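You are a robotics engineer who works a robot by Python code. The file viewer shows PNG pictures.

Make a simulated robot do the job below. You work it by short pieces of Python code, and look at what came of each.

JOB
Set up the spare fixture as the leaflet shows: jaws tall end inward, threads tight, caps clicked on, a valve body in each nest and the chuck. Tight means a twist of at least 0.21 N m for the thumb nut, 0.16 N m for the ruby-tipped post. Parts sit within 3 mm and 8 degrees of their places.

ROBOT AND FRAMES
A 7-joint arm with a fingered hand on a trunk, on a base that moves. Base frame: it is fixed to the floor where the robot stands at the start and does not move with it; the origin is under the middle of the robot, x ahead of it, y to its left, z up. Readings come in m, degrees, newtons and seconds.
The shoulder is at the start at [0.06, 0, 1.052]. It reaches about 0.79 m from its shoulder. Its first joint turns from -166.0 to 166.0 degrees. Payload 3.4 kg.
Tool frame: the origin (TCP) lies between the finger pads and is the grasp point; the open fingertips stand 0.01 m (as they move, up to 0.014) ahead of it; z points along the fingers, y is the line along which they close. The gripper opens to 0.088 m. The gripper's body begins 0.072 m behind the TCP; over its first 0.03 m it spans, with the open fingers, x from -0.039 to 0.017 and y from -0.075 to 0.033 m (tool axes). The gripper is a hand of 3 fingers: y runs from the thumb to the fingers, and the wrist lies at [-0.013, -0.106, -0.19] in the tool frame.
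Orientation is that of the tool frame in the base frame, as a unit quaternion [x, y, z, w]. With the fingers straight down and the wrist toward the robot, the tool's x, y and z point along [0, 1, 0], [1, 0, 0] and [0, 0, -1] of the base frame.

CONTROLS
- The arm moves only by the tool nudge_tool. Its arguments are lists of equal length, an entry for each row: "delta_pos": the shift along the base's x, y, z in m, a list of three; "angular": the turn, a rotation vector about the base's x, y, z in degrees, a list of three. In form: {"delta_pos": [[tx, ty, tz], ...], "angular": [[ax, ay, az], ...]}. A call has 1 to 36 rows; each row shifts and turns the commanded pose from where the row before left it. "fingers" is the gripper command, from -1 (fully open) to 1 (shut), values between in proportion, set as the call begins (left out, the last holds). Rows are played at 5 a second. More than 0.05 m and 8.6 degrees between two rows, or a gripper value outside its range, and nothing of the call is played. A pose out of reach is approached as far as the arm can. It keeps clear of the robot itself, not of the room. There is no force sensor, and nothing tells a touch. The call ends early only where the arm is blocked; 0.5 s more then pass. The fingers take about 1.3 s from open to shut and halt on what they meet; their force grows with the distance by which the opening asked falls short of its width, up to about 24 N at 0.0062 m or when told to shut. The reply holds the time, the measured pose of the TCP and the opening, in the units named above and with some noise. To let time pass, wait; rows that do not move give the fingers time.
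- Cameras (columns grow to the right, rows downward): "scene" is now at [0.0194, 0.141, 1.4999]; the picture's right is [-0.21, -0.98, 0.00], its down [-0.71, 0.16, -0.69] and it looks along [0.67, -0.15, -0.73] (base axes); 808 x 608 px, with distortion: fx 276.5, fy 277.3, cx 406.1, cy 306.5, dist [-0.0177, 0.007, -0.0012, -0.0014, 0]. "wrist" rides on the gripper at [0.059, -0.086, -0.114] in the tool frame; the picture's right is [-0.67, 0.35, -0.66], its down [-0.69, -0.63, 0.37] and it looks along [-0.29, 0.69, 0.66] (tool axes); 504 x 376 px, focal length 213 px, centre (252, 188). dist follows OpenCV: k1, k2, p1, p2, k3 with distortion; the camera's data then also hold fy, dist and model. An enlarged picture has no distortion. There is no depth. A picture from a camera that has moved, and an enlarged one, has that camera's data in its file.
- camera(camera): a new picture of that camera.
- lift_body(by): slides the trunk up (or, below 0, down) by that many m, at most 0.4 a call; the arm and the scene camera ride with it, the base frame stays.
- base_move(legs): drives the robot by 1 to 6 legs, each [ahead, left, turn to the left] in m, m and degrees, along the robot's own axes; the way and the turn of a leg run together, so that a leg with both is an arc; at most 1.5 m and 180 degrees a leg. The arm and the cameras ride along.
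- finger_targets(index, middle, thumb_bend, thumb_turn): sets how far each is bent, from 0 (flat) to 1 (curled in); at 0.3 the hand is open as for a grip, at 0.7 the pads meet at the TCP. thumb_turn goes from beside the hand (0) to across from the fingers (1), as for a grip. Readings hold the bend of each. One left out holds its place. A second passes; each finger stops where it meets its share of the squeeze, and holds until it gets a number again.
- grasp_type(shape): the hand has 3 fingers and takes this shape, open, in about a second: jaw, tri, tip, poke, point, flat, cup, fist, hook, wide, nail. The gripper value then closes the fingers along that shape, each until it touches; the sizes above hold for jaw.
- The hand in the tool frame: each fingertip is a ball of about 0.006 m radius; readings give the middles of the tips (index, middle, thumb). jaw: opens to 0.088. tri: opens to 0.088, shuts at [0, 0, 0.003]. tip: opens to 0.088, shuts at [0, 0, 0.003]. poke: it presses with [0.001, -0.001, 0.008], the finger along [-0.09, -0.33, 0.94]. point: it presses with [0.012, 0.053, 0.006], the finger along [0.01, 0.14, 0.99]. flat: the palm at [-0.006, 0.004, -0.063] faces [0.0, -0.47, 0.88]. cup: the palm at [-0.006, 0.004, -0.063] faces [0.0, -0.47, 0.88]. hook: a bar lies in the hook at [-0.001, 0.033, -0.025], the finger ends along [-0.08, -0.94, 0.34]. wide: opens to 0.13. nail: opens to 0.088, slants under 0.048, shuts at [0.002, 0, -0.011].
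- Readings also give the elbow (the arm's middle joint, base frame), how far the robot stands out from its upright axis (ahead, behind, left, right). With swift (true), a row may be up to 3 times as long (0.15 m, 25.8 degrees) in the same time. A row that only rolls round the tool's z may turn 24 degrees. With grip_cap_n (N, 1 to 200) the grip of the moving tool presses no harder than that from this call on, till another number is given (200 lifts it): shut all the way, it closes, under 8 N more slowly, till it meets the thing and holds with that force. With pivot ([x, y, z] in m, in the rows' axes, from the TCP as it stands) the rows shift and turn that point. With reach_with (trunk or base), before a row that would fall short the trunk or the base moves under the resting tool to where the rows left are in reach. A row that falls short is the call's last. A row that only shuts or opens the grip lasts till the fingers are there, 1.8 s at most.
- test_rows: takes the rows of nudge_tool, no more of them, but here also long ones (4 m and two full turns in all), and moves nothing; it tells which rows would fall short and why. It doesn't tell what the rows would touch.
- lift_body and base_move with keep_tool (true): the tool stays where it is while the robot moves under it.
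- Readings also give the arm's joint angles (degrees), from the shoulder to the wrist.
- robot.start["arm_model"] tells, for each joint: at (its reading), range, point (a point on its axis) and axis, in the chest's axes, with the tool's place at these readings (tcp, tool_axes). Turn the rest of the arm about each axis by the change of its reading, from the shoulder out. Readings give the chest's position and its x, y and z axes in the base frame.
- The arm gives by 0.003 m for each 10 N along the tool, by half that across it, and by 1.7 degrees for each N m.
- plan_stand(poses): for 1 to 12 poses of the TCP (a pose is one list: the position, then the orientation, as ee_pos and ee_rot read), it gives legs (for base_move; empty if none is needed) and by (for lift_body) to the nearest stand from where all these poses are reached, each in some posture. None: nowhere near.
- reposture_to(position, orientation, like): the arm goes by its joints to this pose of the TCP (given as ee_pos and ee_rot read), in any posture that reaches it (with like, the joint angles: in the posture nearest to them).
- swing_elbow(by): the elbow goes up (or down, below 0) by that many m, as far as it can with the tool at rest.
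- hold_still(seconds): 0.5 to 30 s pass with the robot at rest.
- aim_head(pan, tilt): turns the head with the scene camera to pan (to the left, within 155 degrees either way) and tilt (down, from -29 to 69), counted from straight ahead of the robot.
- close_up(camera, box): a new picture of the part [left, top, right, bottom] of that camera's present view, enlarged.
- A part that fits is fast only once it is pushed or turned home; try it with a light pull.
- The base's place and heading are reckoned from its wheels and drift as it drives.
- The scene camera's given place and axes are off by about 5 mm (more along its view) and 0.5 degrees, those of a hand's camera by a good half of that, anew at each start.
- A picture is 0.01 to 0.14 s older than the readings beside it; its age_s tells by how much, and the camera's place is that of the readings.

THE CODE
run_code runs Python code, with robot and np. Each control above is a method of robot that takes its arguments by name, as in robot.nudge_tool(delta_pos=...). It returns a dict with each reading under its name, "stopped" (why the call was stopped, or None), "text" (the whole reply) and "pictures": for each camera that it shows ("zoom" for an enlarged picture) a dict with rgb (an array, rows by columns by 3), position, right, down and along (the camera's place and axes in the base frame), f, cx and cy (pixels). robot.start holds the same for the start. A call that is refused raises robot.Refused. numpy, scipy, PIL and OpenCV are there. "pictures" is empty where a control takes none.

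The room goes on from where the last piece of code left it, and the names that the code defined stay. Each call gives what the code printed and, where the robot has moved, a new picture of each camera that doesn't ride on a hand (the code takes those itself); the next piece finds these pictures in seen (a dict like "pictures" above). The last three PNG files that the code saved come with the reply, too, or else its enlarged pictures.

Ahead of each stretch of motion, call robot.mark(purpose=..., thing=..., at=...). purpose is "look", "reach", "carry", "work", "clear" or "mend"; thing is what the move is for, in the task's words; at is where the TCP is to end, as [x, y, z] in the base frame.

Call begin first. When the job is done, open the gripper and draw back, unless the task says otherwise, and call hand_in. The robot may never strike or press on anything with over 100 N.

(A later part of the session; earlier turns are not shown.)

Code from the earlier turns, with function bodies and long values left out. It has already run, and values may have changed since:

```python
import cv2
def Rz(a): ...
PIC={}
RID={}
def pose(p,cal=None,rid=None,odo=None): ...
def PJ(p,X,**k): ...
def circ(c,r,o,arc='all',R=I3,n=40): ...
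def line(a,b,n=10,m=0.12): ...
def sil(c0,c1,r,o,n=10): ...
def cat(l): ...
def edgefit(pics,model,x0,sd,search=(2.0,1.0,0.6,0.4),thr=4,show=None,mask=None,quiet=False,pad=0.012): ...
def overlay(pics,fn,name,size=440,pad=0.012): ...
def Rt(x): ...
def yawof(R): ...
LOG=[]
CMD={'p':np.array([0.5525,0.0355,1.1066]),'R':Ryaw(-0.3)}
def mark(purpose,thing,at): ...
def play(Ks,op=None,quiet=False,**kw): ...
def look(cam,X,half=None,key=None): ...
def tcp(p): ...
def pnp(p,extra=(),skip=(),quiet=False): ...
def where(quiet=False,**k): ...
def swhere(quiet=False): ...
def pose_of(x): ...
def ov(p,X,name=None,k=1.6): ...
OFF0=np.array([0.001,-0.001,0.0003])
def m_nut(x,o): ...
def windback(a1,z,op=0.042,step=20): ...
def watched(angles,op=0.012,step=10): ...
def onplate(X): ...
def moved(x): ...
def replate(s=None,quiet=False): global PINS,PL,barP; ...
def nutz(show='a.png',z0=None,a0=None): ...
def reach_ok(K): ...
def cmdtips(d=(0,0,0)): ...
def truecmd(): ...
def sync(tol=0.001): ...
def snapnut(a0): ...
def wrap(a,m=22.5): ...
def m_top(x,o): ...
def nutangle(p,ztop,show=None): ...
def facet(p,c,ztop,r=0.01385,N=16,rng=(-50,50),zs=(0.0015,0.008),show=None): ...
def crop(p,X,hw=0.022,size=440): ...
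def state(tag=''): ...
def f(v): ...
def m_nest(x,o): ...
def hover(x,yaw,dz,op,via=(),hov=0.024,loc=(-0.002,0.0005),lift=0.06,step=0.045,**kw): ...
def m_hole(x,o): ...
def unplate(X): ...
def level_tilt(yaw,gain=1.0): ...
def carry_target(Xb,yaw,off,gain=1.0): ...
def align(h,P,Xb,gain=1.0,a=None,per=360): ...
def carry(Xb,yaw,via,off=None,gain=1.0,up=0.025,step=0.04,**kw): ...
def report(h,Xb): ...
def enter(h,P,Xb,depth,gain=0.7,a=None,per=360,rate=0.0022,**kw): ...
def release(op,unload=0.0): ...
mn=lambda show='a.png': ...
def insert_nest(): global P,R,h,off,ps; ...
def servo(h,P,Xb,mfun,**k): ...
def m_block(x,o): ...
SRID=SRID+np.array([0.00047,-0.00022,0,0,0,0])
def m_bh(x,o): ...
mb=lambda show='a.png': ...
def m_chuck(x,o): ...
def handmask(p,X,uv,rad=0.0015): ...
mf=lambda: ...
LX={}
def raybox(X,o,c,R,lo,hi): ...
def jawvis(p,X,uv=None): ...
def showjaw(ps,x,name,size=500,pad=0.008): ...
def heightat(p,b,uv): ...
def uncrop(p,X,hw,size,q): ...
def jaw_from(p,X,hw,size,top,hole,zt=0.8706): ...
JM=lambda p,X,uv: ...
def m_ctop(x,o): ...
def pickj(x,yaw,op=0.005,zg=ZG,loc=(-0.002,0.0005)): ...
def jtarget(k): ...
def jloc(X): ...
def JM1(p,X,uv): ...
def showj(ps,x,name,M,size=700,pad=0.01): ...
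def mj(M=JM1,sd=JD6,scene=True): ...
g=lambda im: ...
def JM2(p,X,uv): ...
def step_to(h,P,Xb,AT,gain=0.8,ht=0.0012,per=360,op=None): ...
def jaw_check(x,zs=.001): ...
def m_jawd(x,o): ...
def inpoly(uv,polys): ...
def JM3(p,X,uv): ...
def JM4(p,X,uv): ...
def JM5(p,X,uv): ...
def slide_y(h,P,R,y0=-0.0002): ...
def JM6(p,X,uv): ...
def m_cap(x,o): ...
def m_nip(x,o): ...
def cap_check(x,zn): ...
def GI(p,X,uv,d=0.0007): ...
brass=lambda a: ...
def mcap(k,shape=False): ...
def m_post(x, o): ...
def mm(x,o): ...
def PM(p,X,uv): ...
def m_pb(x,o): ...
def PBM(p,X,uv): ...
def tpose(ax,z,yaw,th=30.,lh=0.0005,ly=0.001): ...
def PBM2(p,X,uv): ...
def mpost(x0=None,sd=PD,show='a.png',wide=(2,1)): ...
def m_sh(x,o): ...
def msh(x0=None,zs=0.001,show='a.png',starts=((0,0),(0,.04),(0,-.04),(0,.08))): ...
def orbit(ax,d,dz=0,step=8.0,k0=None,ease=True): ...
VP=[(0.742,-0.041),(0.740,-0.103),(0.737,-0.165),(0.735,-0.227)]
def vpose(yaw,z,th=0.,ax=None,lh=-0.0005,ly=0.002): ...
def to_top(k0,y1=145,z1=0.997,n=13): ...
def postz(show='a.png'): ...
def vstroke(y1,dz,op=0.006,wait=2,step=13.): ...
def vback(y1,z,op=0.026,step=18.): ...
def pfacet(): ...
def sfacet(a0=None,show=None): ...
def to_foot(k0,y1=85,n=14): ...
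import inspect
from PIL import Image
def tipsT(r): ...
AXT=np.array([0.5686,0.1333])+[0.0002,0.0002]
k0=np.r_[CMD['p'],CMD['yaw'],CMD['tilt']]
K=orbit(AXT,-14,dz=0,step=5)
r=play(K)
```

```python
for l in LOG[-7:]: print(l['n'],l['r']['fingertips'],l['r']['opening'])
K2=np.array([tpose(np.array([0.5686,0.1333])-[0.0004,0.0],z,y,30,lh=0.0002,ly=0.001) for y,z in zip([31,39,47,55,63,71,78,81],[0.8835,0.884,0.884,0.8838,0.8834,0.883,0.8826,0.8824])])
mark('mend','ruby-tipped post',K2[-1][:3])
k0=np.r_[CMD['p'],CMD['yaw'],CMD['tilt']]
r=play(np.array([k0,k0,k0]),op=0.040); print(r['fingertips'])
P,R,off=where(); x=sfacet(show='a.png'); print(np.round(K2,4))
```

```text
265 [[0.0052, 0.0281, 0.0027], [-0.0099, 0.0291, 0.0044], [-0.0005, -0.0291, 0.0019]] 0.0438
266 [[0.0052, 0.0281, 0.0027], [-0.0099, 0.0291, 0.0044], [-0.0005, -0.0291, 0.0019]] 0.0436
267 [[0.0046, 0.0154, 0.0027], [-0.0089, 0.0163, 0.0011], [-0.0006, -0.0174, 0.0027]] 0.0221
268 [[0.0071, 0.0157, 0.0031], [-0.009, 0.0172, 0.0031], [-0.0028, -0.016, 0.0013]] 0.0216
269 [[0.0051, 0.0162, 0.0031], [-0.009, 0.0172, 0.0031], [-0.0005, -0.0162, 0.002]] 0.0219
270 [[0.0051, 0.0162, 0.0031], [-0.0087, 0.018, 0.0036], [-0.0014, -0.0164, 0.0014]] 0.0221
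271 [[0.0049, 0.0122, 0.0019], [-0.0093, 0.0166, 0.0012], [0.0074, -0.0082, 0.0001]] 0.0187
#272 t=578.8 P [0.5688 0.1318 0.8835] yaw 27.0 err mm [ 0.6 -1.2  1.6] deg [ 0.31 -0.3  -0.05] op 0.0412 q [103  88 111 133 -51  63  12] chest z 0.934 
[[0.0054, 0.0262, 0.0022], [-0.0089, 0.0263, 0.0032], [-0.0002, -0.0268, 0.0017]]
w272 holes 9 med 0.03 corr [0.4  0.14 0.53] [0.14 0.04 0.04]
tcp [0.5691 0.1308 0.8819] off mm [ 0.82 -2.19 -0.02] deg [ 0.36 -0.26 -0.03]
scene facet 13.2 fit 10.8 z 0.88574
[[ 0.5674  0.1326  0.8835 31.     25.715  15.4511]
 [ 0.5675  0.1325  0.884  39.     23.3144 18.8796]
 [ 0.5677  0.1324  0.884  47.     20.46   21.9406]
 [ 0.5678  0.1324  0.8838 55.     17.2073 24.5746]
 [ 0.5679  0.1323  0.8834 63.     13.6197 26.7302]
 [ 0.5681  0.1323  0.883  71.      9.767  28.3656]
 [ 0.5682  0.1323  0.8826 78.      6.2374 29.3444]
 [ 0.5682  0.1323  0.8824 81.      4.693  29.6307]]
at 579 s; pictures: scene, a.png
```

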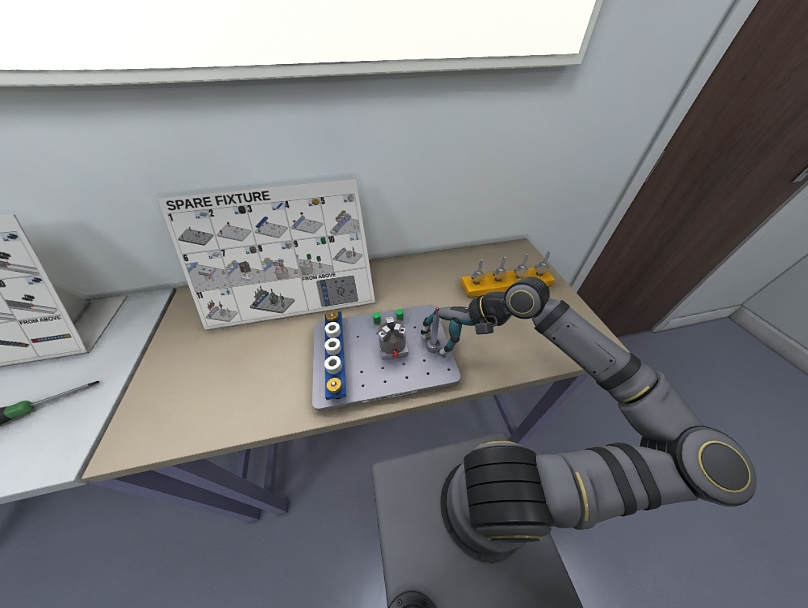

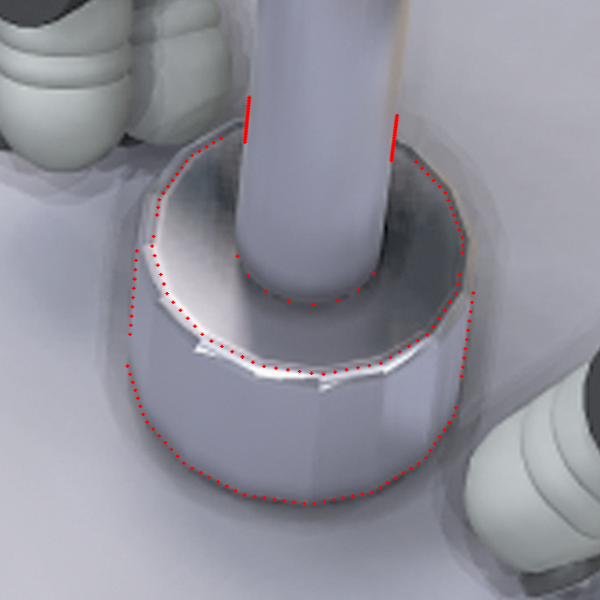

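```python
swhere(True)
print(VP)
ps=[]
for i,v in enumerate(VP):
    p=look('scene',[v[0],v[1],0.905],half=16,key='sV272_%d'%i); ps.append(p); print(p['rgb'].shape,p['f'])
Image.fromarray(np.vstack([np.hstack([cv2.resize(g(p['rgb']),(700,700),interpolation=cv2.INTER_CUBIC) for p in ps[:2]]),np.hstack([cv2.resize(g(p['rgb']),(700,700),interpolation=cv2.INTER_CUBIC) for p in ps[2:]])])).save('a.png')
print([k for k in PIC if 'V' in k])
im=[PIC[k]['rgb'] for k in ['wV141','wV143']]; print([i.shape for i in im])
Image.fromarray(np.hstack([cv2.resize(g(i),(int(700*i.shape[1]/i.shape[0]),700),interpolation=cv2.INTER_CUBIC) for i in im])).save('b.png')
```

```text
[(0.742, -0.041), (0.74, -0.103), (0.737, -0.165), (0.735, -0.227)]
(609, 808, 3) 4373.3
(609, 808, 3) 4373.3
(609, 808, 3) 4373.3
(609, 808, 3) 4373.3
['wV141', 'sV141', 'wV143', 'sV151', 'sVv0', 'sVv1', 'sVv2', 'sVv3', 'sVall', 'sV272_0', 'sV272_1', 'sV272_2', 'sV272_3']
[(376, 504, 3), (376, 504, 3)]
at 579 s; pictures: a.png, b.png
```

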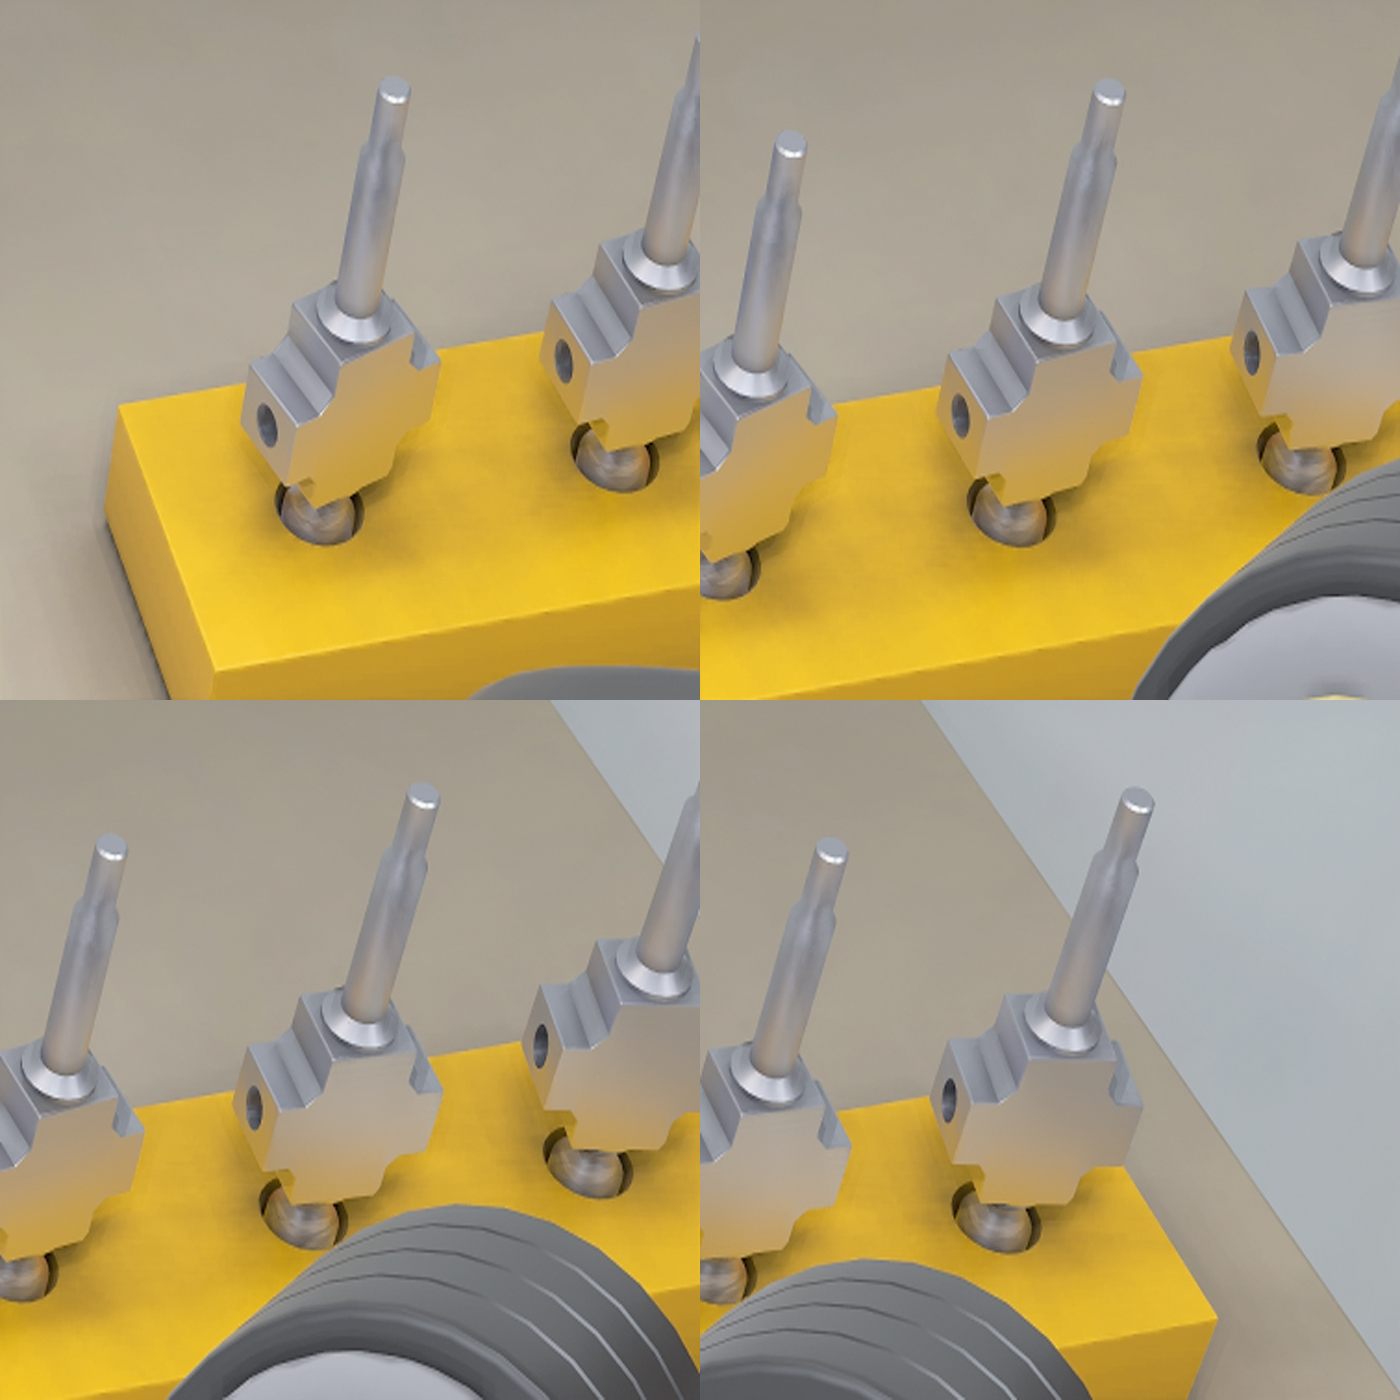

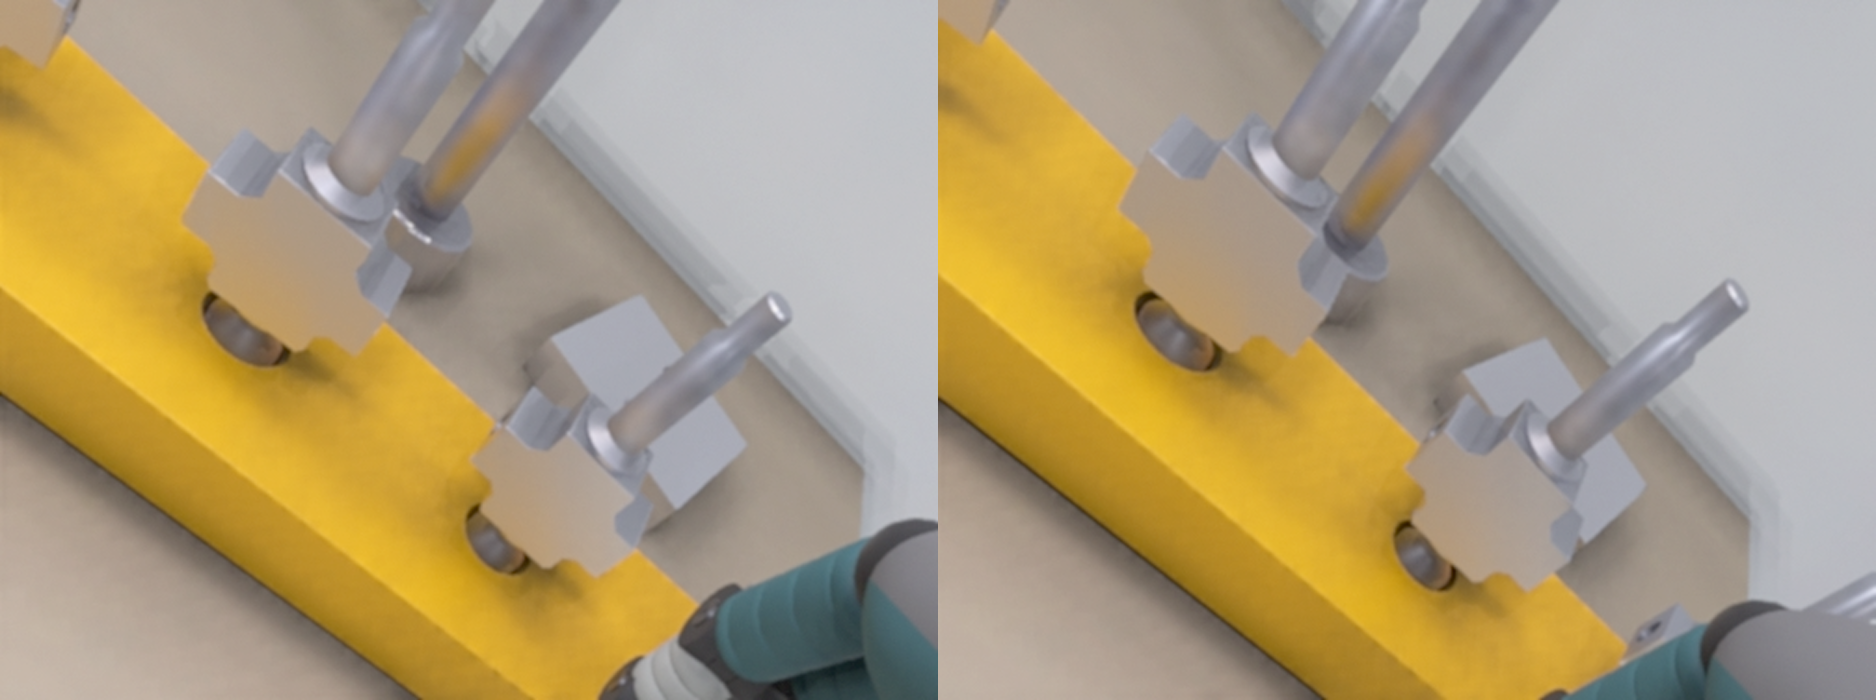

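```python
a=robot.close_up(camera='scene',box=[190,282,252,328])['pictures']; k=list(a)[0]
b=robot.close_up(camera='scene',box=[240,274,310,324])['pictures'][k]
c=robot.close_up(camera='scene',box=[298,266,372,316])['pictures'][k]
Image.fromarray(cv2.resize(a[k]['rgb'],None,fx=1.5,fy=1.5,interpolation=cv2.INTER_CUBIC)).save('a.png')
Image.fromarray(cv2.resize(b['rgb'],None,fx=1.5,fy=1.5,interpolation=cv2.INTER_CUBIC)).save('b.png')
Image.fromarray(cv2.resize(c['rgb'],None,fx=1.5,fy=1.5,interpolation=cv2.INTER_CUBIC)).save('c.png')
```

```text
at 579 s; pictures: a.png, b.png, c.png
```

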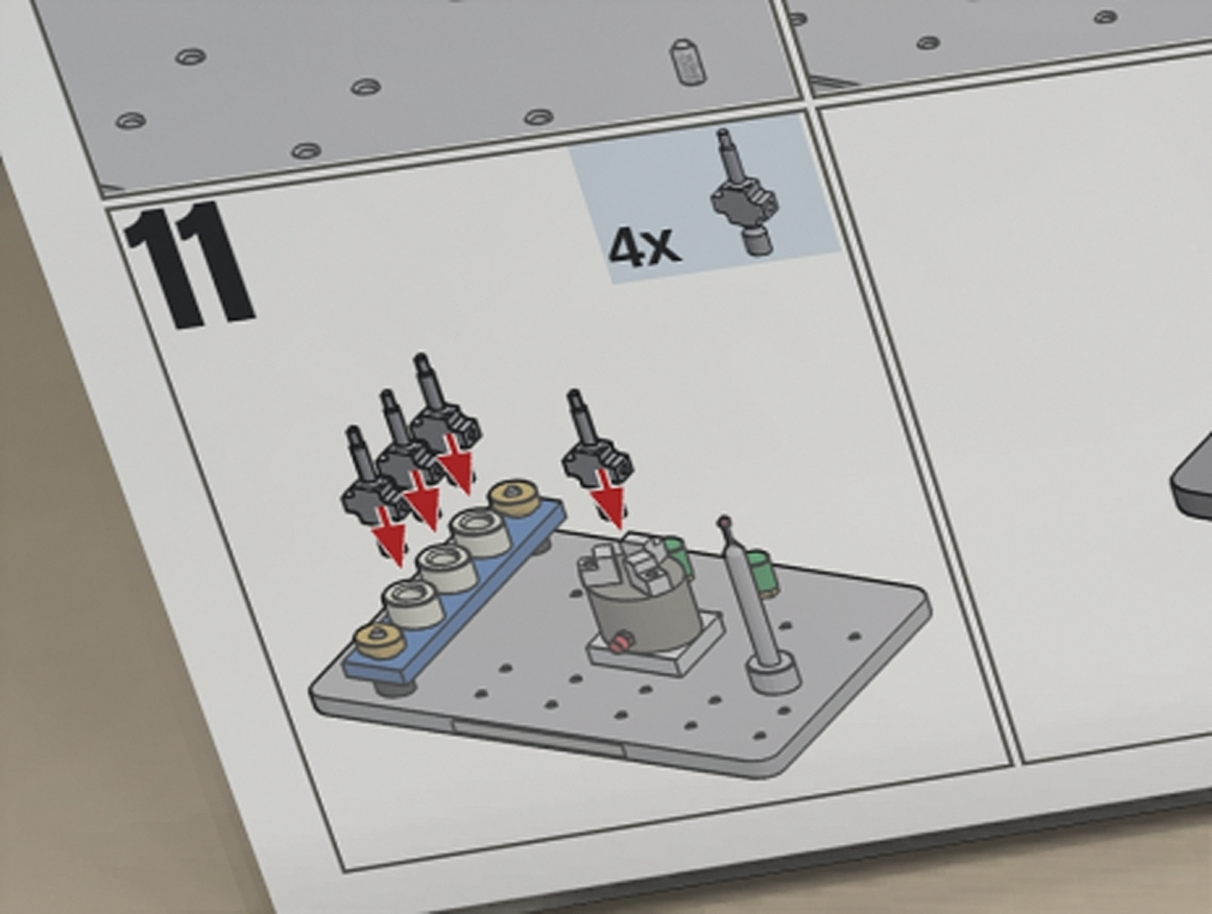

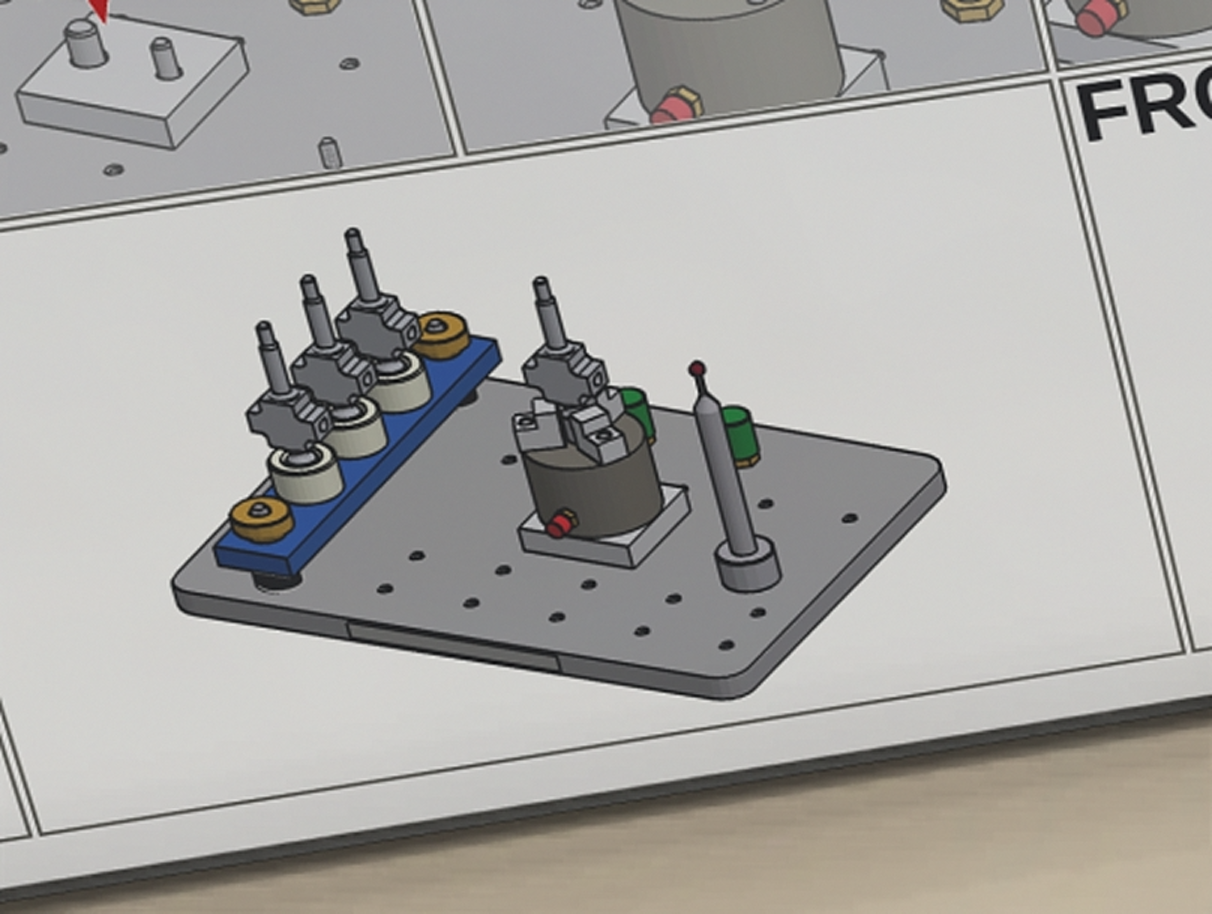

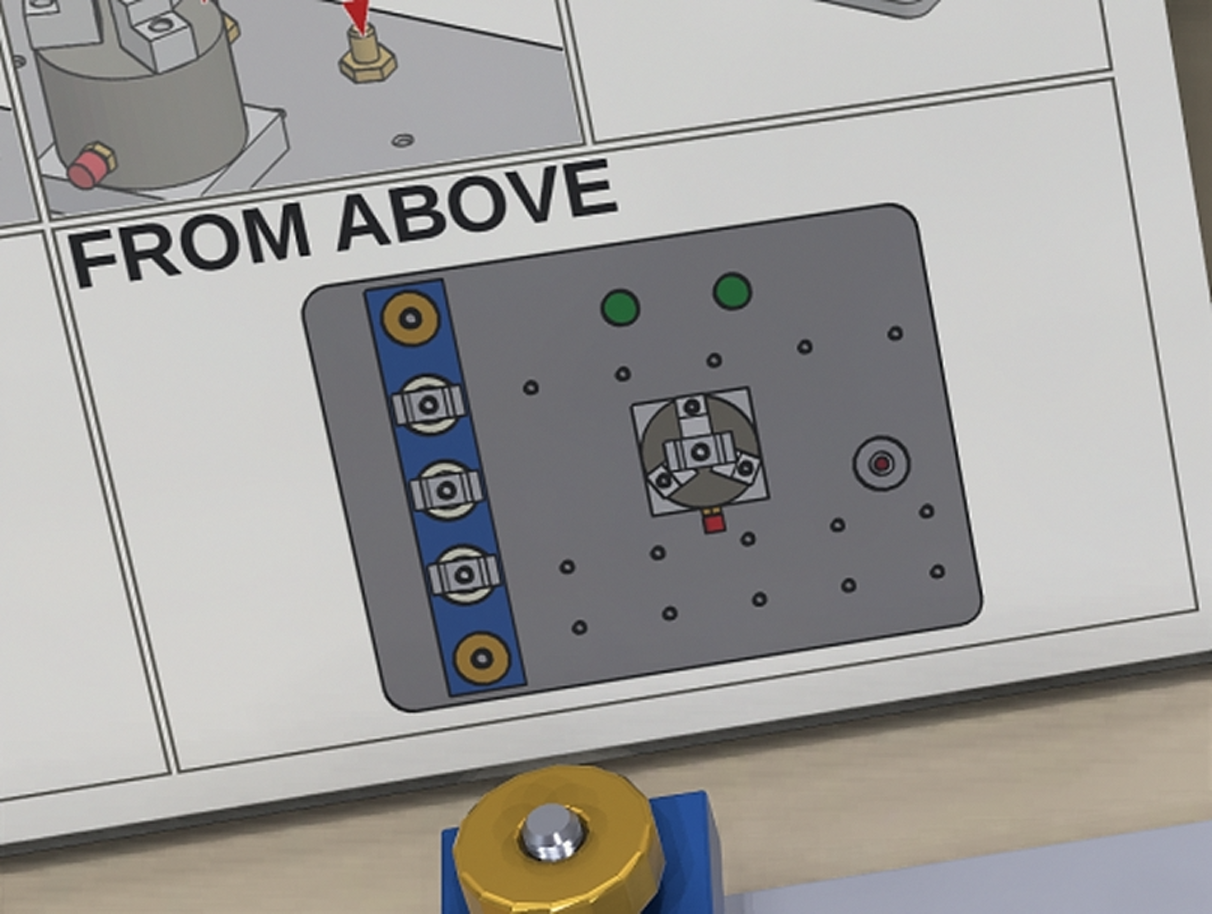

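```python
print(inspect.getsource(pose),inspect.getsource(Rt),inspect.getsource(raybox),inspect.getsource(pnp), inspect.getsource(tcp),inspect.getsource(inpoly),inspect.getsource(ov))
for k in ['wV141','wV143']:
    p=PIC[k]; print(k,p['rid'],RID.get(p['rid']),pose(p)[0],[np.round(PJ(p,[*v,0.9]),0) for v in VP])
for k in ['sV141','sV151','sVv0','sVall','sV272_0']:
    p=PIC[k]; print(k,p['rid'],RID.get(p['rid']),pose(p)[0],p['f'])
print(SRID,OFF0)
```

```text
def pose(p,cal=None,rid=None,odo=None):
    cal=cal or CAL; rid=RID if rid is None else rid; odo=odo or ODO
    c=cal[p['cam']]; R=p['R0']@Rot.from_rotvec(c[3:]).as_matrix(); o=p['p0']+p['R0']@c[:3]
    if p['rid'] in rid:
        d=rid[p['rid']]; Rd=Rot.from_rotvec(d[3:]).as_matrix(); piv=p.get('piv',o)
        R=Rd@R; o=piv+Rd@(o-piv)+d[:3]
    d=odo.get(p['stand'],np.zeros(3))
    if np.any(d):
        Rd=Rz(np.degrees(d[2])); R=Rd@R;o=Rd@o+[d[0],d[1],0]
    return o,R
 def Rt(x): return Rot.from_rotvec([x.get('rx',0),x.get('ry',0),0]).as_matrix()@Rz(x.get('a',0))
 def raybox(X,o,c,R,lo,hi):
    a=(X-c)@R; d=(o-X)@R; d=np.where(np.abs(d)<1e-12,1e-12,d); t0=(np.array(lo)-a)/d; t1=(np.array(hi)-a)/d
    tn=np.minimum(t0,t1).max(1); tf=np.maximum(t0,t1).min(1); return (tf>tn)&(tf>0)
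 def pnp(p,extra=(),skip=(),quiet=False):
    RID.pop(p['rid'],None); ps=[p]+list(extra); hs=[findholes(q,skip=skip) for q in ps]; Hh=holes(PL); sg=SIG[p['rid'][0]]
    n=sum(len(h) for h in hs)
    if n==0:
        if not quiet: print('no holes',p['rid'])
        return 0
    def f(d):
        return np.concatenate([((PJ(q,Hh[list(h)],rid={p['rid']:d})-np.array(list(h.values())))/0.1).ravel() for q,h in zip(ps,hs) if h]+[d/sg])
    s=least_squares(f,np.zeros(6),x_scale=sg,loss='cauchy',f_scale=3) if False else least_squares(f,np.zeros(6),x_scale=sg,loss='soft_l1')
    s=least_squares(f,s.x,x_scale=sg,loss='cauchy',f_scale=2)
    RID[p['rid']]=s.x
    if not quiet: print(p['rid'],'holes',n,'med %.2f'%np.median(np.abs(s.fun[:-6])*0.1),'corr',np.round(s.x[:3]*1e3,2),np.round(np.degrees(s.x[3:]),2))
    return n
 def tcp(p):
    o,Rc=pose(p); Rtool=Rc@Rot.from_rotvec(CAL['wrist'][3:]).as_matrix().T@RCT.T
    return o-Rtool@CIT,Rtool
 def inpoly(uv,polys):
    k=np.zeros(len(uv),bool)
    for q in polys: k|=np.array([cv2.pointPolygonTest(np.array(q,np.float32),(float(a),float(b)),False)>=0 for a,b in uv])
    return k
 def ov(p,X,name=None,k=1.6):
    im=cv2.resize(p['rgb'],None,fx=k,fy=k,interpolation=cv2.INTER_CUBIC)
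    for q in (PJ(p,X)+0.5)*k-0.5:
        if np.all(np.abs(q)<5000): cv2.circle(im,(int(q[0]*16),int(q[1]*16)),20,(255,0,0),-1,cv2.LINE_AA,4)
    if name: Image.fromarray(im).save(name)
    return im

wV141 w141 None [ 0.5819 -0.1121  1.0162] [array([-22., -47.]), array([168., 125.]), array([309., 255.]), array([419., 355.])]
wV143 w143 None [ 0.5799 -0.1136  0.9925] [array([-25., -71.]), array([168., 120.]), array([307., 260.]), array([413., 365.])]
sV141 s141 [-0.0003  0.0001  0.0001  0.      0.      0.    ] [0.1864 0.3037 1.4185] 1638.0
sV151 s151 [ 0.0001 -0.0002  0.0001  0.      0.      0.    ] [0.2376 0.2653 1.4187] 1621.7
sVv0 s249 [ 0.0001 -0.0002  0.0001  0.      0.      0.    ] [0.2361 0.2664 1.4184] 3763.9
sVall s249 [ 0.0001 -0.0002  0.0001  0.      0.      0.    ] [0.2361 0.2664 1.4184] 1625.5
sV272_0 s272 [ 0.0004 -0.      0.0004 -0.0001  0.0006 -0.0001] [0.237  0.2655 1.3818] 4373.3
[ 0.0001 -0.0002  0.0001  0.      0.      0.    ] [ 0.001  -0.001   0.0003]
at 579 s; pictures: none, as the robot has not moved
```

```python
p=PIC['wV143']; o,Rc=pose(p)
def onplane(p,u,v,c,nrm):
    o,Rc=pose(p); d=Rc@np.array([(u-p['cx'])/p['f'],(v-p['cy'])/p['f'],1]); return o+d*((np.array(c)-o)@nrm)/(d@nrm)
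pts=[(1119,208),(1150,151),(1183,178),(1203,178),(1228,148),(1310,243),(1298,268),(1300,283),(1330,310),(1297,358),(1268,337),(1252,337),(1235,353),(1143,273),(1150,248),(1143,230)]
nr=Rz(-2.4)@np.array([1,0,0.])
for u,v in pts:
    X=onplane(p,(u-938)/1.862,v/1.862,[0.740-0.0085,-0.103,0],nr); print(np.round((X-[0.7315,-0.103,0])*1e3,1))
X=np.vstack([circ([0.740,-0.103,z],r,o)[0] for z,r in [(0.869,0.008),(0.952,0.003)]])
Image.fromarray(np.hstack([cv2.resize(ov(PIC[k],X,k=2)[:,:],(900,675)) for k in ['wV143','sV272_1']])).save('a.png')
```

```text
[  0.7  16.4 890.3]
[  0.7  16.3 901.7]
[  0.4  10.7 902.4]
[  0.3   8.3 904.8]
[  0.3   7.5 911.4]
[ -0.4  -9.1 910. ]
[ -0.4  -9.8 905.4]
[ -0.5 -11.4 903.8]
[ -0.7 -17.5 904.1]
[ -0.8 -18.1 892.9]
[ -0.5 -12.5 892. ]
[ -0.4 -10.4 889.7]
[ -0.4  -9.8 884.8]
[  0.4   8.8 884.1]
[  0.4   9.8 888.7]
[  0.5  11.9 890.4]
at 579 s; pictures: a.png
```

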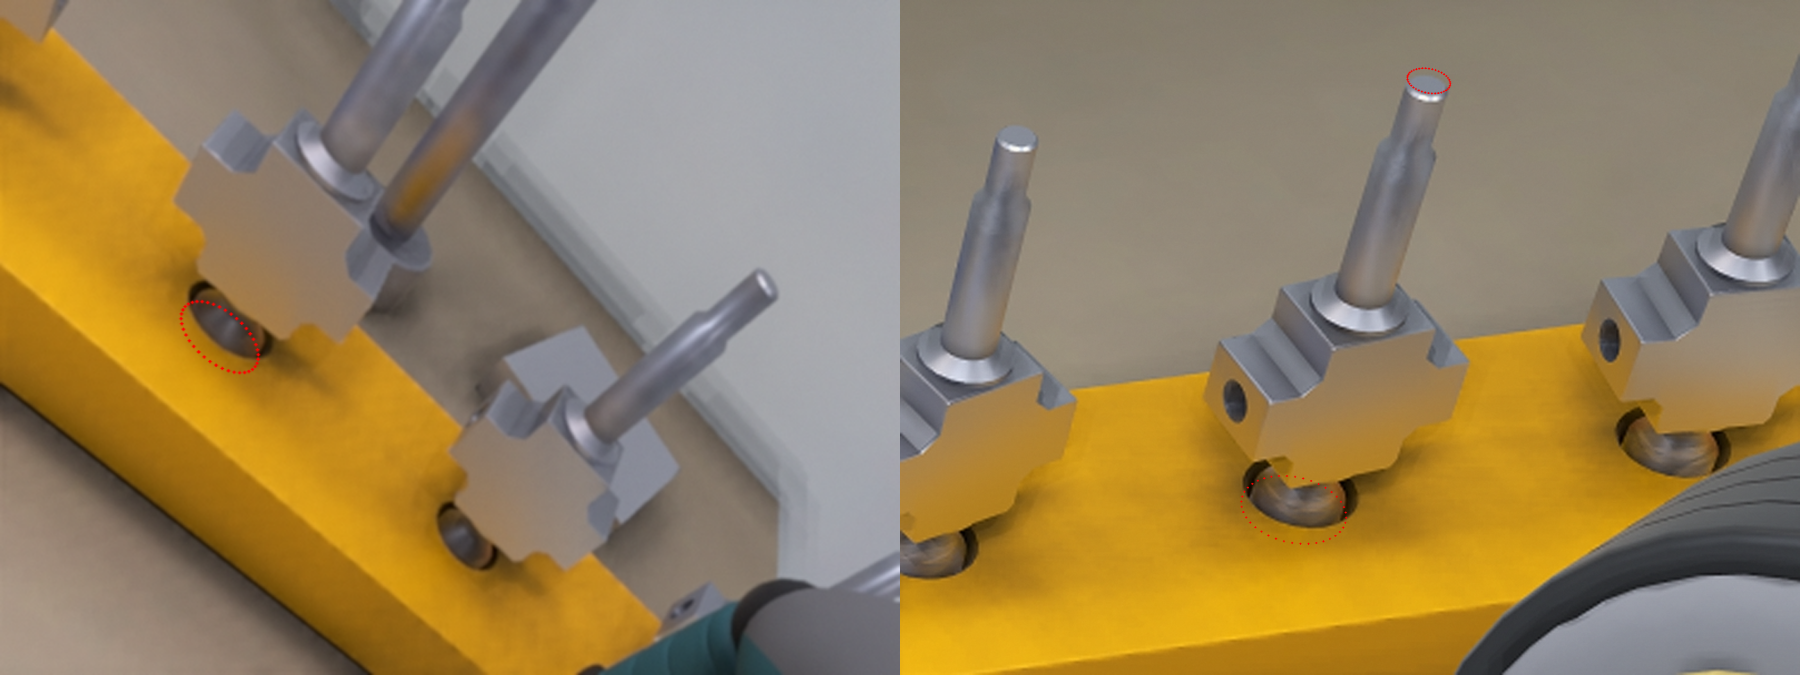

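```python
VS=dict(A=0.0173,H1=0.0059,u1=0.0118,z1=0.0064,u2=0.0095,z2=0.0084,B=0.0087,H2=0.0132,T=0.017,r1=0.0043,s1=0.041,r2=0.003,s2=0.054,rc=0.007,sc=0.0145,rs=0.0071,k1=0.025,h=0.043)
def m_valve(x,o,shank=False):
    c,R=pose_of(x); LX['x']=x
    q=[(x['A'],x['H1']),(x['u1'],x['z1']),(x['u2'],x['z2']),(x['B'],x['H2'])]
    prof=q+[(-u,z) for u,z in q[::-1]]; prof=prof+[(u,-z) for u,z in prof[::-1]]
    Wp=lambda q,s: c+R@np.array([s*x['T']/2,q[0],q[1]]); l=[]; ns=[6,3,5,14,5,3,6,12]*2
    for i in range(16):
        a,b=prof[i],prof[(i+1)%16]
        for s in(1,-1): l.append(line(Wp(a,s),Wp(b,s),ns[i],0.15))
        if i%4 in(0,3): l.append(line(Wp(a,1),Wp(a,-1),14,0.08))
    Z=lambda z:c+R[:,2]*z
    l+= [sil(Z(x['sc']+0.005),Z(x['s1']-0.002),x['r1'],o,22),sil(Z(x['s1']+0.004),Z(x['s2']-0.001),x['r2'],o,10),circ(Z(x['s2']-0.0004),x['r2'],o,'back',R,20)]
    if shank: l+=[sil(Z(-x['k1']),Z(-x['h']+0.0012),x['rs'],o,16),circ(Z(-x['h']+x.get('ch',0.0008)),x['rs'],o,'front',R,40)]
    return cat(l)
m_valves=lambda x,o:m_valve(x,o,True)
def raycyl(X,o,c,R,r,z0,z1):
    a=(X-c)@R; d=(o-X)@R; A=d[:,0]**2+d[:,1]**2+1e-15; B=a[:,0]*d[:,0]+a[:,1]*d[:,1]; C=a[:,0]**2+a[:,1]**2-r*r; D=B*B-A*C; s=np.sqrt(np.maximum(D,0))
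    dz=np.where(np.abs(d[:,2])<1e-12,1e-12,d[:,2]); ta=(z0-a[:,2])/dz; tb=(z1-a[:,2])/dz
    tn=np.maximum((-B-s)/A,np.minimum(ta,tb)); tf=np.minimum((-B+s)/A,np.maximum(ta,tb)); return (D>0)&(tf>tn)&(tf>0)
def valve_occ(X,o,x,e=0.0002):
    c,R=pose_of(x); T=x['T']/2-e; bx=lambda u,z: raybox(X,o,c,R,[-T,-u+e,-z+e],[T,u-e,z-e])
    return bx(x['A'],x['H1'])|bx(x['B'],x['H2'])|bx(x['u1'],x['z1'])|bx(x['u2'],x['z2'])|raycyl(X,o,c,R,x['r1']-e,0,x['s1'])|raycyl(X,o,c,R,x['r2']-e,0,x['s2']-0.001)|raycyl(X,o,c,R,x['rc']-e,0,x['sc']+0.001)|raycyl(X,o,c,R,x['rs']-e,-x['h']+0.002,-x['k1'])
def vvis(p,X,uv=None): return ~valve_occ(X,pose(p)[0],LX['x'])
def vshow(ps,x,name='a.png',model=m_valve,mask=vvis,size=600,pad=0.008):
    it=iter(ps)
    def fn(o):
        p=next(it); X=model(x,o)[0]; return X[mask(p,X,PJ(p,X))]
    overlay(ps,fn,name,size=size,pad=pad)
x=dict(VS,x=0.7405,y=-0.1037,z=0.8972,a=-2.4,rx=0,ry=0)
ps=[PIC[k] for k in ['wV141','wV143','sV272_1','sVv1','sV141']]
x=edgefit(ps,m_valve,x,dict(x=.002,y=.002,z=.002,a=3,rx=.03,ry=.03,A=.001,T=.002,H2=.001,H1=.001,s2=.002),search=(2,1.2,.8),thr=2,mask=vvis)
x=edgefit(ps,m_valve,x,dict(x=.002,y=.002,z=.002,a=3,rx=.03,ry=.03,A=.001,T=.002,H2=.001,H1=.001,s2=.002,u1=.001,z1=.001,u2=.001,z2=.001,B=.001,r1=.001,r2=.001),search=(.8,.5,.4),thr=2,mask=vvis)
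vshow(ps,x)
```

```text
{'A': 0.01711, 'H1': 0.00566, 'H2': 0.01393, 'T': 0.01534, 's2': 0.05506, 'x': 0.73945, 'y': -0.10281, 'z': 0.89637, 'a': 4.14247, 'rx': 0.00018, 'ry': 0.00215} n [256, 245, 290, 289, 281] inl 0.59
{'A': 0.0171, 'H1': 0.00571, 'u1': 0.01135, 'z1': 0.00609, 'u2': 0.00886, 'z2': 0.00909, 'B': 0.0087, 'H2': 0.01395, 'T': 0.01538, 'r1': 0.00419, 'r2': 0.00298, 's2': 0.05515, 'x': 0.73943, 'y': -0.10279, 'z': 0.89641, 'a': 4.10458, 'rx': -0.0013, 'ry': 0.00035} n [252, 240, 290, 289, 281] inl 0.65
at 579 s; pictures: a.png
```

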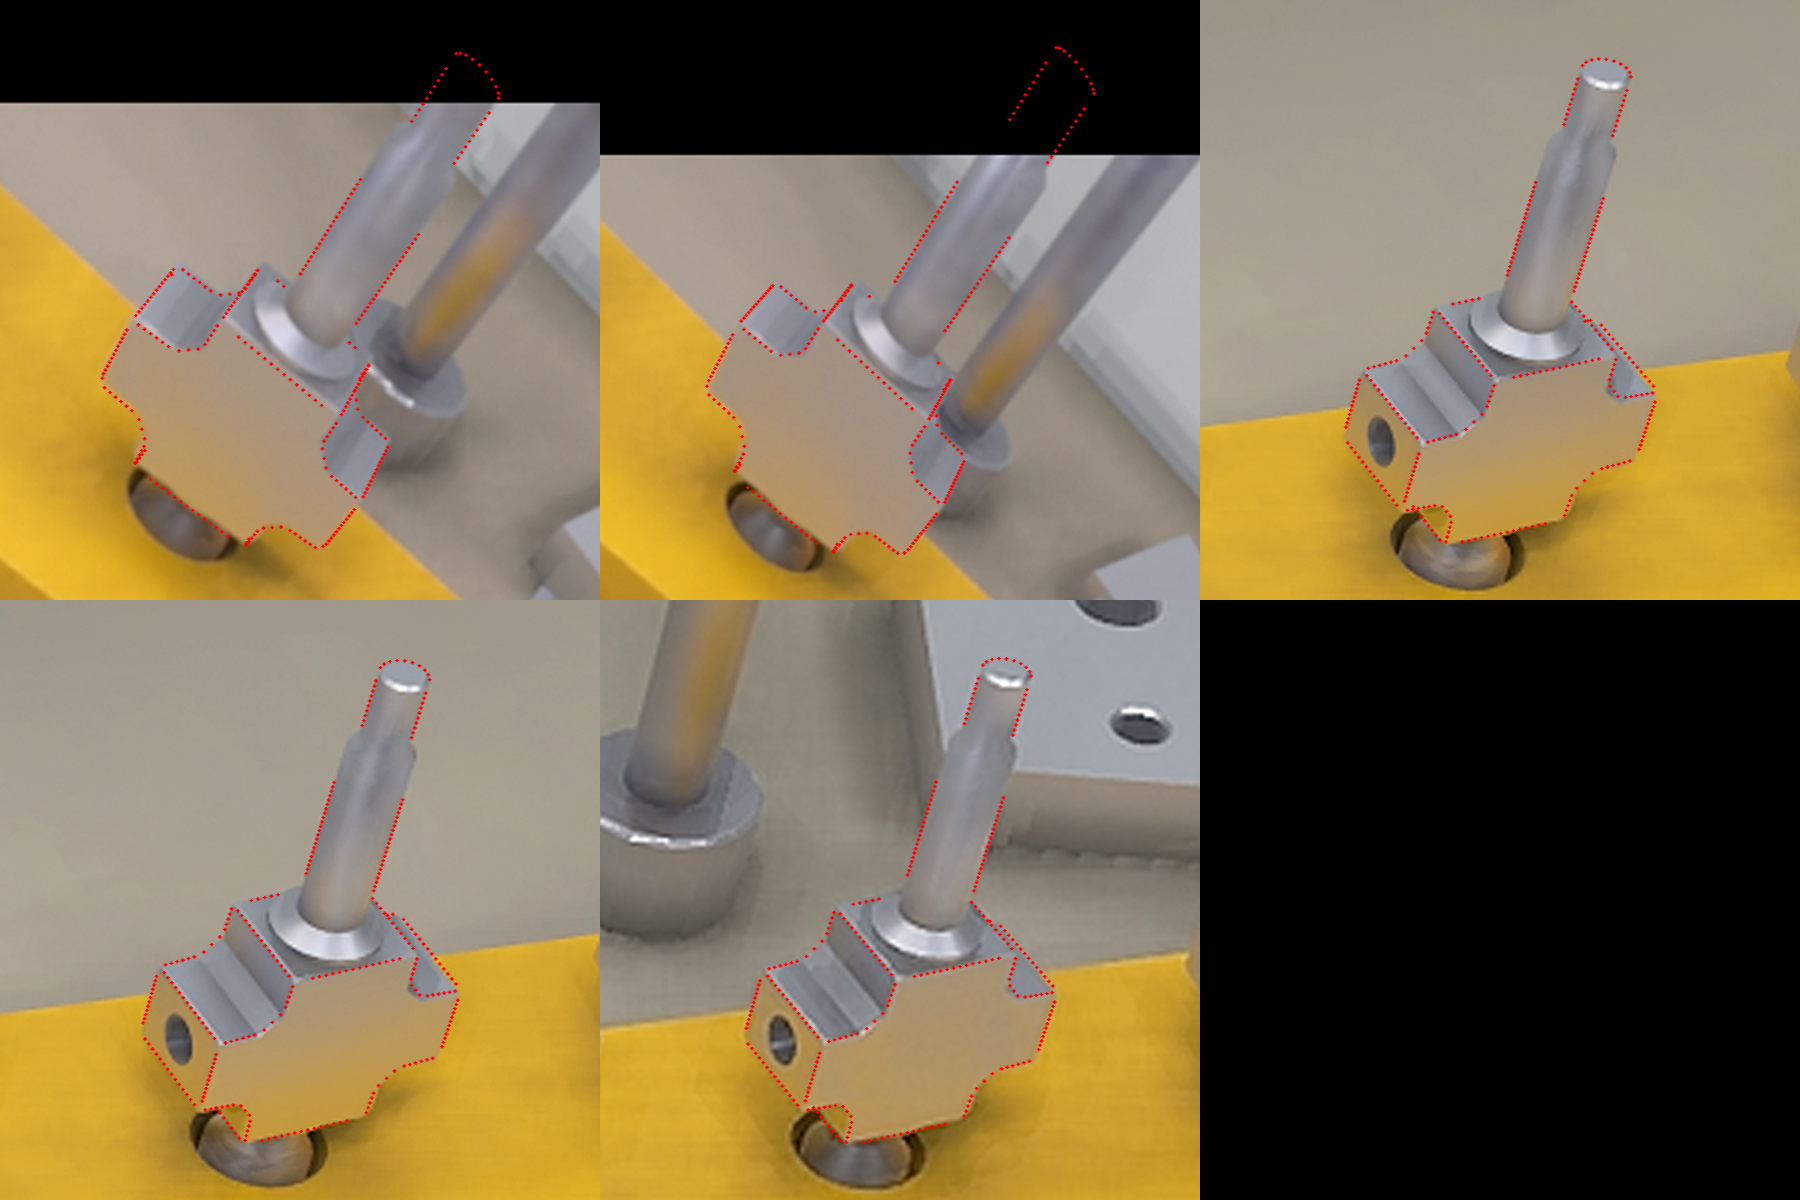

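```python
VS={k:x[k] for k in VS}; VZ=x['z']; VX=[]
for i in range(4):
    best=None
    for a0 in(-8,0,8):
        xx=dict(VS,x=VP[i][0]-0.0005,y=VP[i][1],z=VZ,a=a0,rx=0,ry=0); ps=[PIC['sV272_%d'%i],PIC['sVv%d'%i]]
        xx=edgefit(ps,m_valve,xx,dict(x=.002,y=.002,a=6,rx=.01,ry=.01),search=(2,1.2,.7,.4),thr=2,mask=vvis)
    VX.append(xx)
tl=[]
for i in range(4):
    vshow([PIC['sV272_%d'%i]],VX[i],'a.png',size=450); tl.append(np.array(Image.open('a.png')))
Image.fromarray(np.hstack(tl)).save('a.png')
for l in LOG:
    r=l['r']; y=yawof(l['R'])
    ks=[k for k in PIC if PIC[k].get('n')==l['n'] and PIC[k]['cam']=='scene']
    if 0.008<r['opening']<0.02 and 60<y<120 and ks and l['R'][2,2]<-0.99: print(l['n'],r['opening'],round(y),np.round(l['P'],3),[(k,int(PIC[k]['f'])) for k in ks])
```

```text
{'x': 0.74167, 'y': -0.04049, 'a': 11.51074, 'rx': 0.00535, 'ry': 0.00761} n [261, 260] inl 0.77
{'x': 0.74163, 'y': -0.04055, 'a': 13.48734, 'rx': 0.00448, 'ry': 0.00979} n [284, 285] inl 0.75
{'x': 0.74163, 'y': -0.04056, 'a': 13.49196, 'rx': 0.00434, 'ry': 0.00956} n [284, 285] inl 0.76
{'x': 0.73919, 'y': -0.10261, 'a': 4.20767, 'rx': 0.00463, 'ry': 0.00807} n [289, 289] inl 0.75
{'x': 0.73919, 'y': -0.10261, 'a': 4.20549, 'rx': 0.00464, 'ry': 0.00809} n [289, 289] inl 0.74
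{'x': 0.73918, 'y': -0.10261, 'a': 4.20734, 'rx': 0.00478, 'ry': 0.00826} n [289, 289] inl 0.75
{'x': 0.73679, 'y': -0.16465, 'a': -4.69724, 'rx': 0.00338, 'ry': 0.00559} n [292, 291] inl 0.74
{'x': 0.73679, 'y': -0.16465, 'a': -4.69995, 'rx': 0.00333, 'ry': 0.00555} n [292, 291] inl 0.74
{'x': 0.73679, 'y': -0.16465, 'a': -4.70166, 'rx': 0.00332, 'ry': 0.00554} n [292, 291] inl 0.74
{'x': 0.73419, 'y': -0.22668, 'a': -13.69815, 'rx': 0.00641, 'ry': 0.00809} n [294, 294] inl 0.72
{'x': 0.73419, 'y': -0.22668, 'a': -13.69331, 'rx': 0.00643, 'ry': 0.00807} n [294, 294] inl 0.72
{'x': 0.73397, 'y': -0.22649, 'a': 0.14233, 'rx': 0.00912, 'ry': 0.01175} n [196, 199] inl 0.58
8 0.0098 60 [0.686 0.338 0.931] [('s8_plate', 1637)]
9 0.0098 60 [0.685 0.339 0.927] [('s9_plate', 1637)]
10 0.0103 60 [0.683 0.342 0.917] [('s10_plate', 1637)]
11 0.0097 60 [0.683 0.341 0.881] [('s11_plate', 1637), ('s11_right', 1625)]
16 0.0147 65 [0.509 0.34  0.931] [('s16_plate', 1637)]
17 0.0133 65 [0.508 0.34  0.919] [('s17_plate', 1637)]
18 0.015 65 [0.508 0.339 0.88 ] [('s18_plate', 1637), ('s18_back', 1637)]
37 0.0177 112 [0.684 0.335 0.93 ] [('s37_plate', 1637)]
38 0.0176 112 [0.683 0.336 0.923] [('s38_plate', 1637)]
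39 0.0175 112 [0.683 0.335 0.92 ] [('s39_plate', 1637)]
40 0.0173 112 [0.683 0.335 0.916] [('s40_plate', 1637)]
41 0.0186 112 [0.683 0.335 0.912] [('s41_plate', 1637)]
42 0.0172 112 [0.683 0.335 0.911] [('s42_plate', 1637)]
64 0.0093 92 [0.683 0.343 0.907] [('s64_plate', 1649)]
185 0.0094 88 [0.609 0.221 0.951] [('s185_plate', 1637)]
210 0.0134 88 [0.667 0.241 0.905] [('s210_plate', 1637)]
211 0.0126 88 [0.667 0.242 0.903] [('s211_plate', 1637)]
212 0.0128 88 [0.666 0.243 0.894] [('s212_plate', 1637)]
213 0.0142 88 [0.667 0.244 0.888] [('s213_plate', 1637)]
214 0.012 88 [0.667 0.244 0.89 ] [('s214_plate', 1637)]
215 0.0118 88 [0.667 0.243 0.892] [('s215_plate', 1637)]
220 0.011 88 [0.665 0.187 0.906] [('s220_plate', 1637)]
221 0.0127 88 [0.666 0.187 0.903] [('s221_plate', 1637)]
222 0.0128 88 [0.666 0.188 0.895] [('s222_plate', 1637)]
223 0.012 88 [0.666 0.187 0.889] [('s223_plate', 1637)]
224 0.0107 88 [0.665 0.187 0.893] [('s224_plate', 1637)]
at 579 s; pictures: a.png
```

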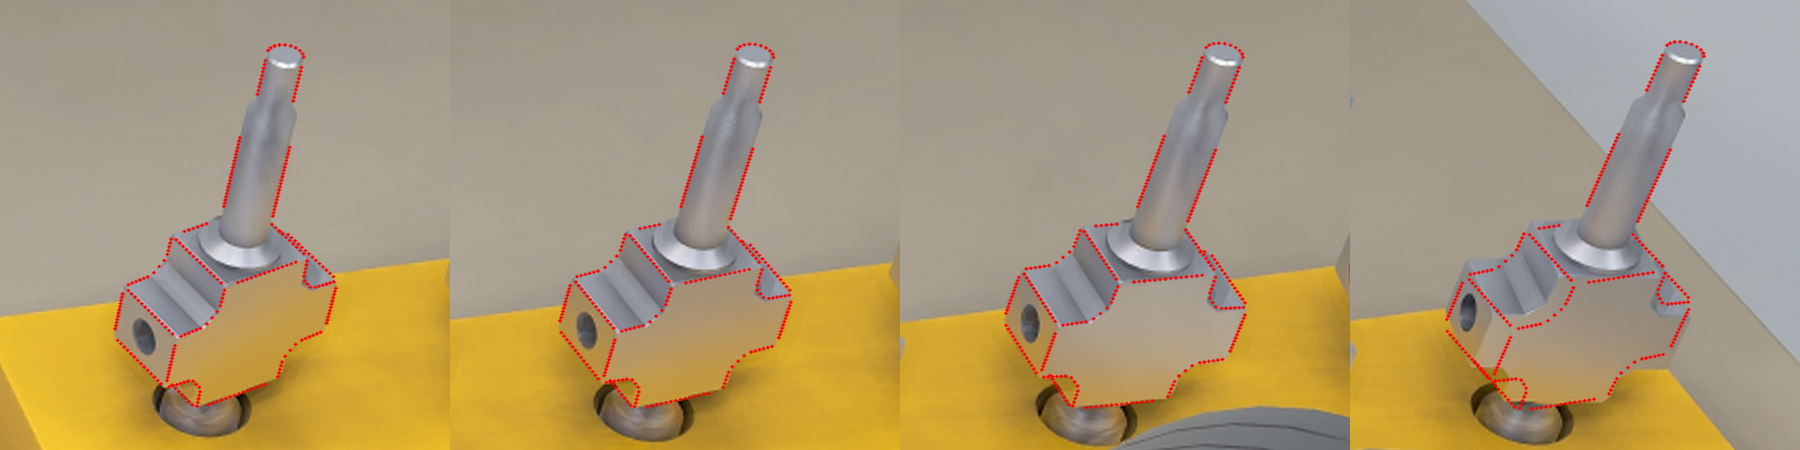

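```python
VX[3]=edgefit([PIC['sV272_3'],PIC['sVv3']],m_valve,dict(VS,x=0.7342,y=-0.2267,z=VZ,a=-13,rx=0,ry=0),dict(x=.002,y=.002,a=6,rx=.01,ry=.01),search=(1.2,.7,.4),thr=2,mask=vvis)
def gridview(n,key,xs=0.0):
    l=[q for q in LOG if q['n']==n][0]; p=PIC[key]; P,R=l['P'],l['R']; k=2.2
    im=cv2.resize(g(p['rgb']),None,fx=k,fy=k,interpolation=cv2.INTER_CUBIC); f=lambda y,z: tuple(int(v) for v in (PJ(p,P+R@np.array([xs,y,z]))+.5)*k)
    for y in np.arange(-0.05,0.051,0.01): cv2.line(im,f(y,0.01),f(y,-0.07),(255,0,0) if abs(abs(y)-0.04)<1e-6 or abs(y)<1e-6 else (255,255,0),1)
    for z in np.arange(-0.07,0.011,0.01): cv2.line(im,f(-0.05,z),f(0.05,z),(255,0,0) if abs(z)<1e-6 or abs(z+0.05)<1e-6 else (255,255,0),1)
    c=f(0,-0.03); h=420; im=np.pad(im,((h,h),(h,h),(0,0))); print(l['r']['fingertips'],l['r']['opening']); return im[c[1]:c[1]+2*h,c[0]:c[0]+2*h]
Image.fromarray(np.hstack([gridview(185,'s185_plate'),gridview(213,'s213_plate')])).save('a.png')
```

```text
{'x': 0.73419, 'y': -0.22668, 'a': -13.6983, 'rx': 0.00643, 'ry': 0.0081} n [294, 294] inl 0.72
[[0.0053, 0.0097, 0.0037], [-0.0083, 0.0118, 0.0028], [0.0008, -0.013, 0.0019]] 0.0094
[[0.0052, 0.0105, 0.0022], [-0.0098, 0.0105, 0.0024], [0.0007, -0.0131, 0.0021]] 0.0142
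at 579 s; pictures: a.png
```

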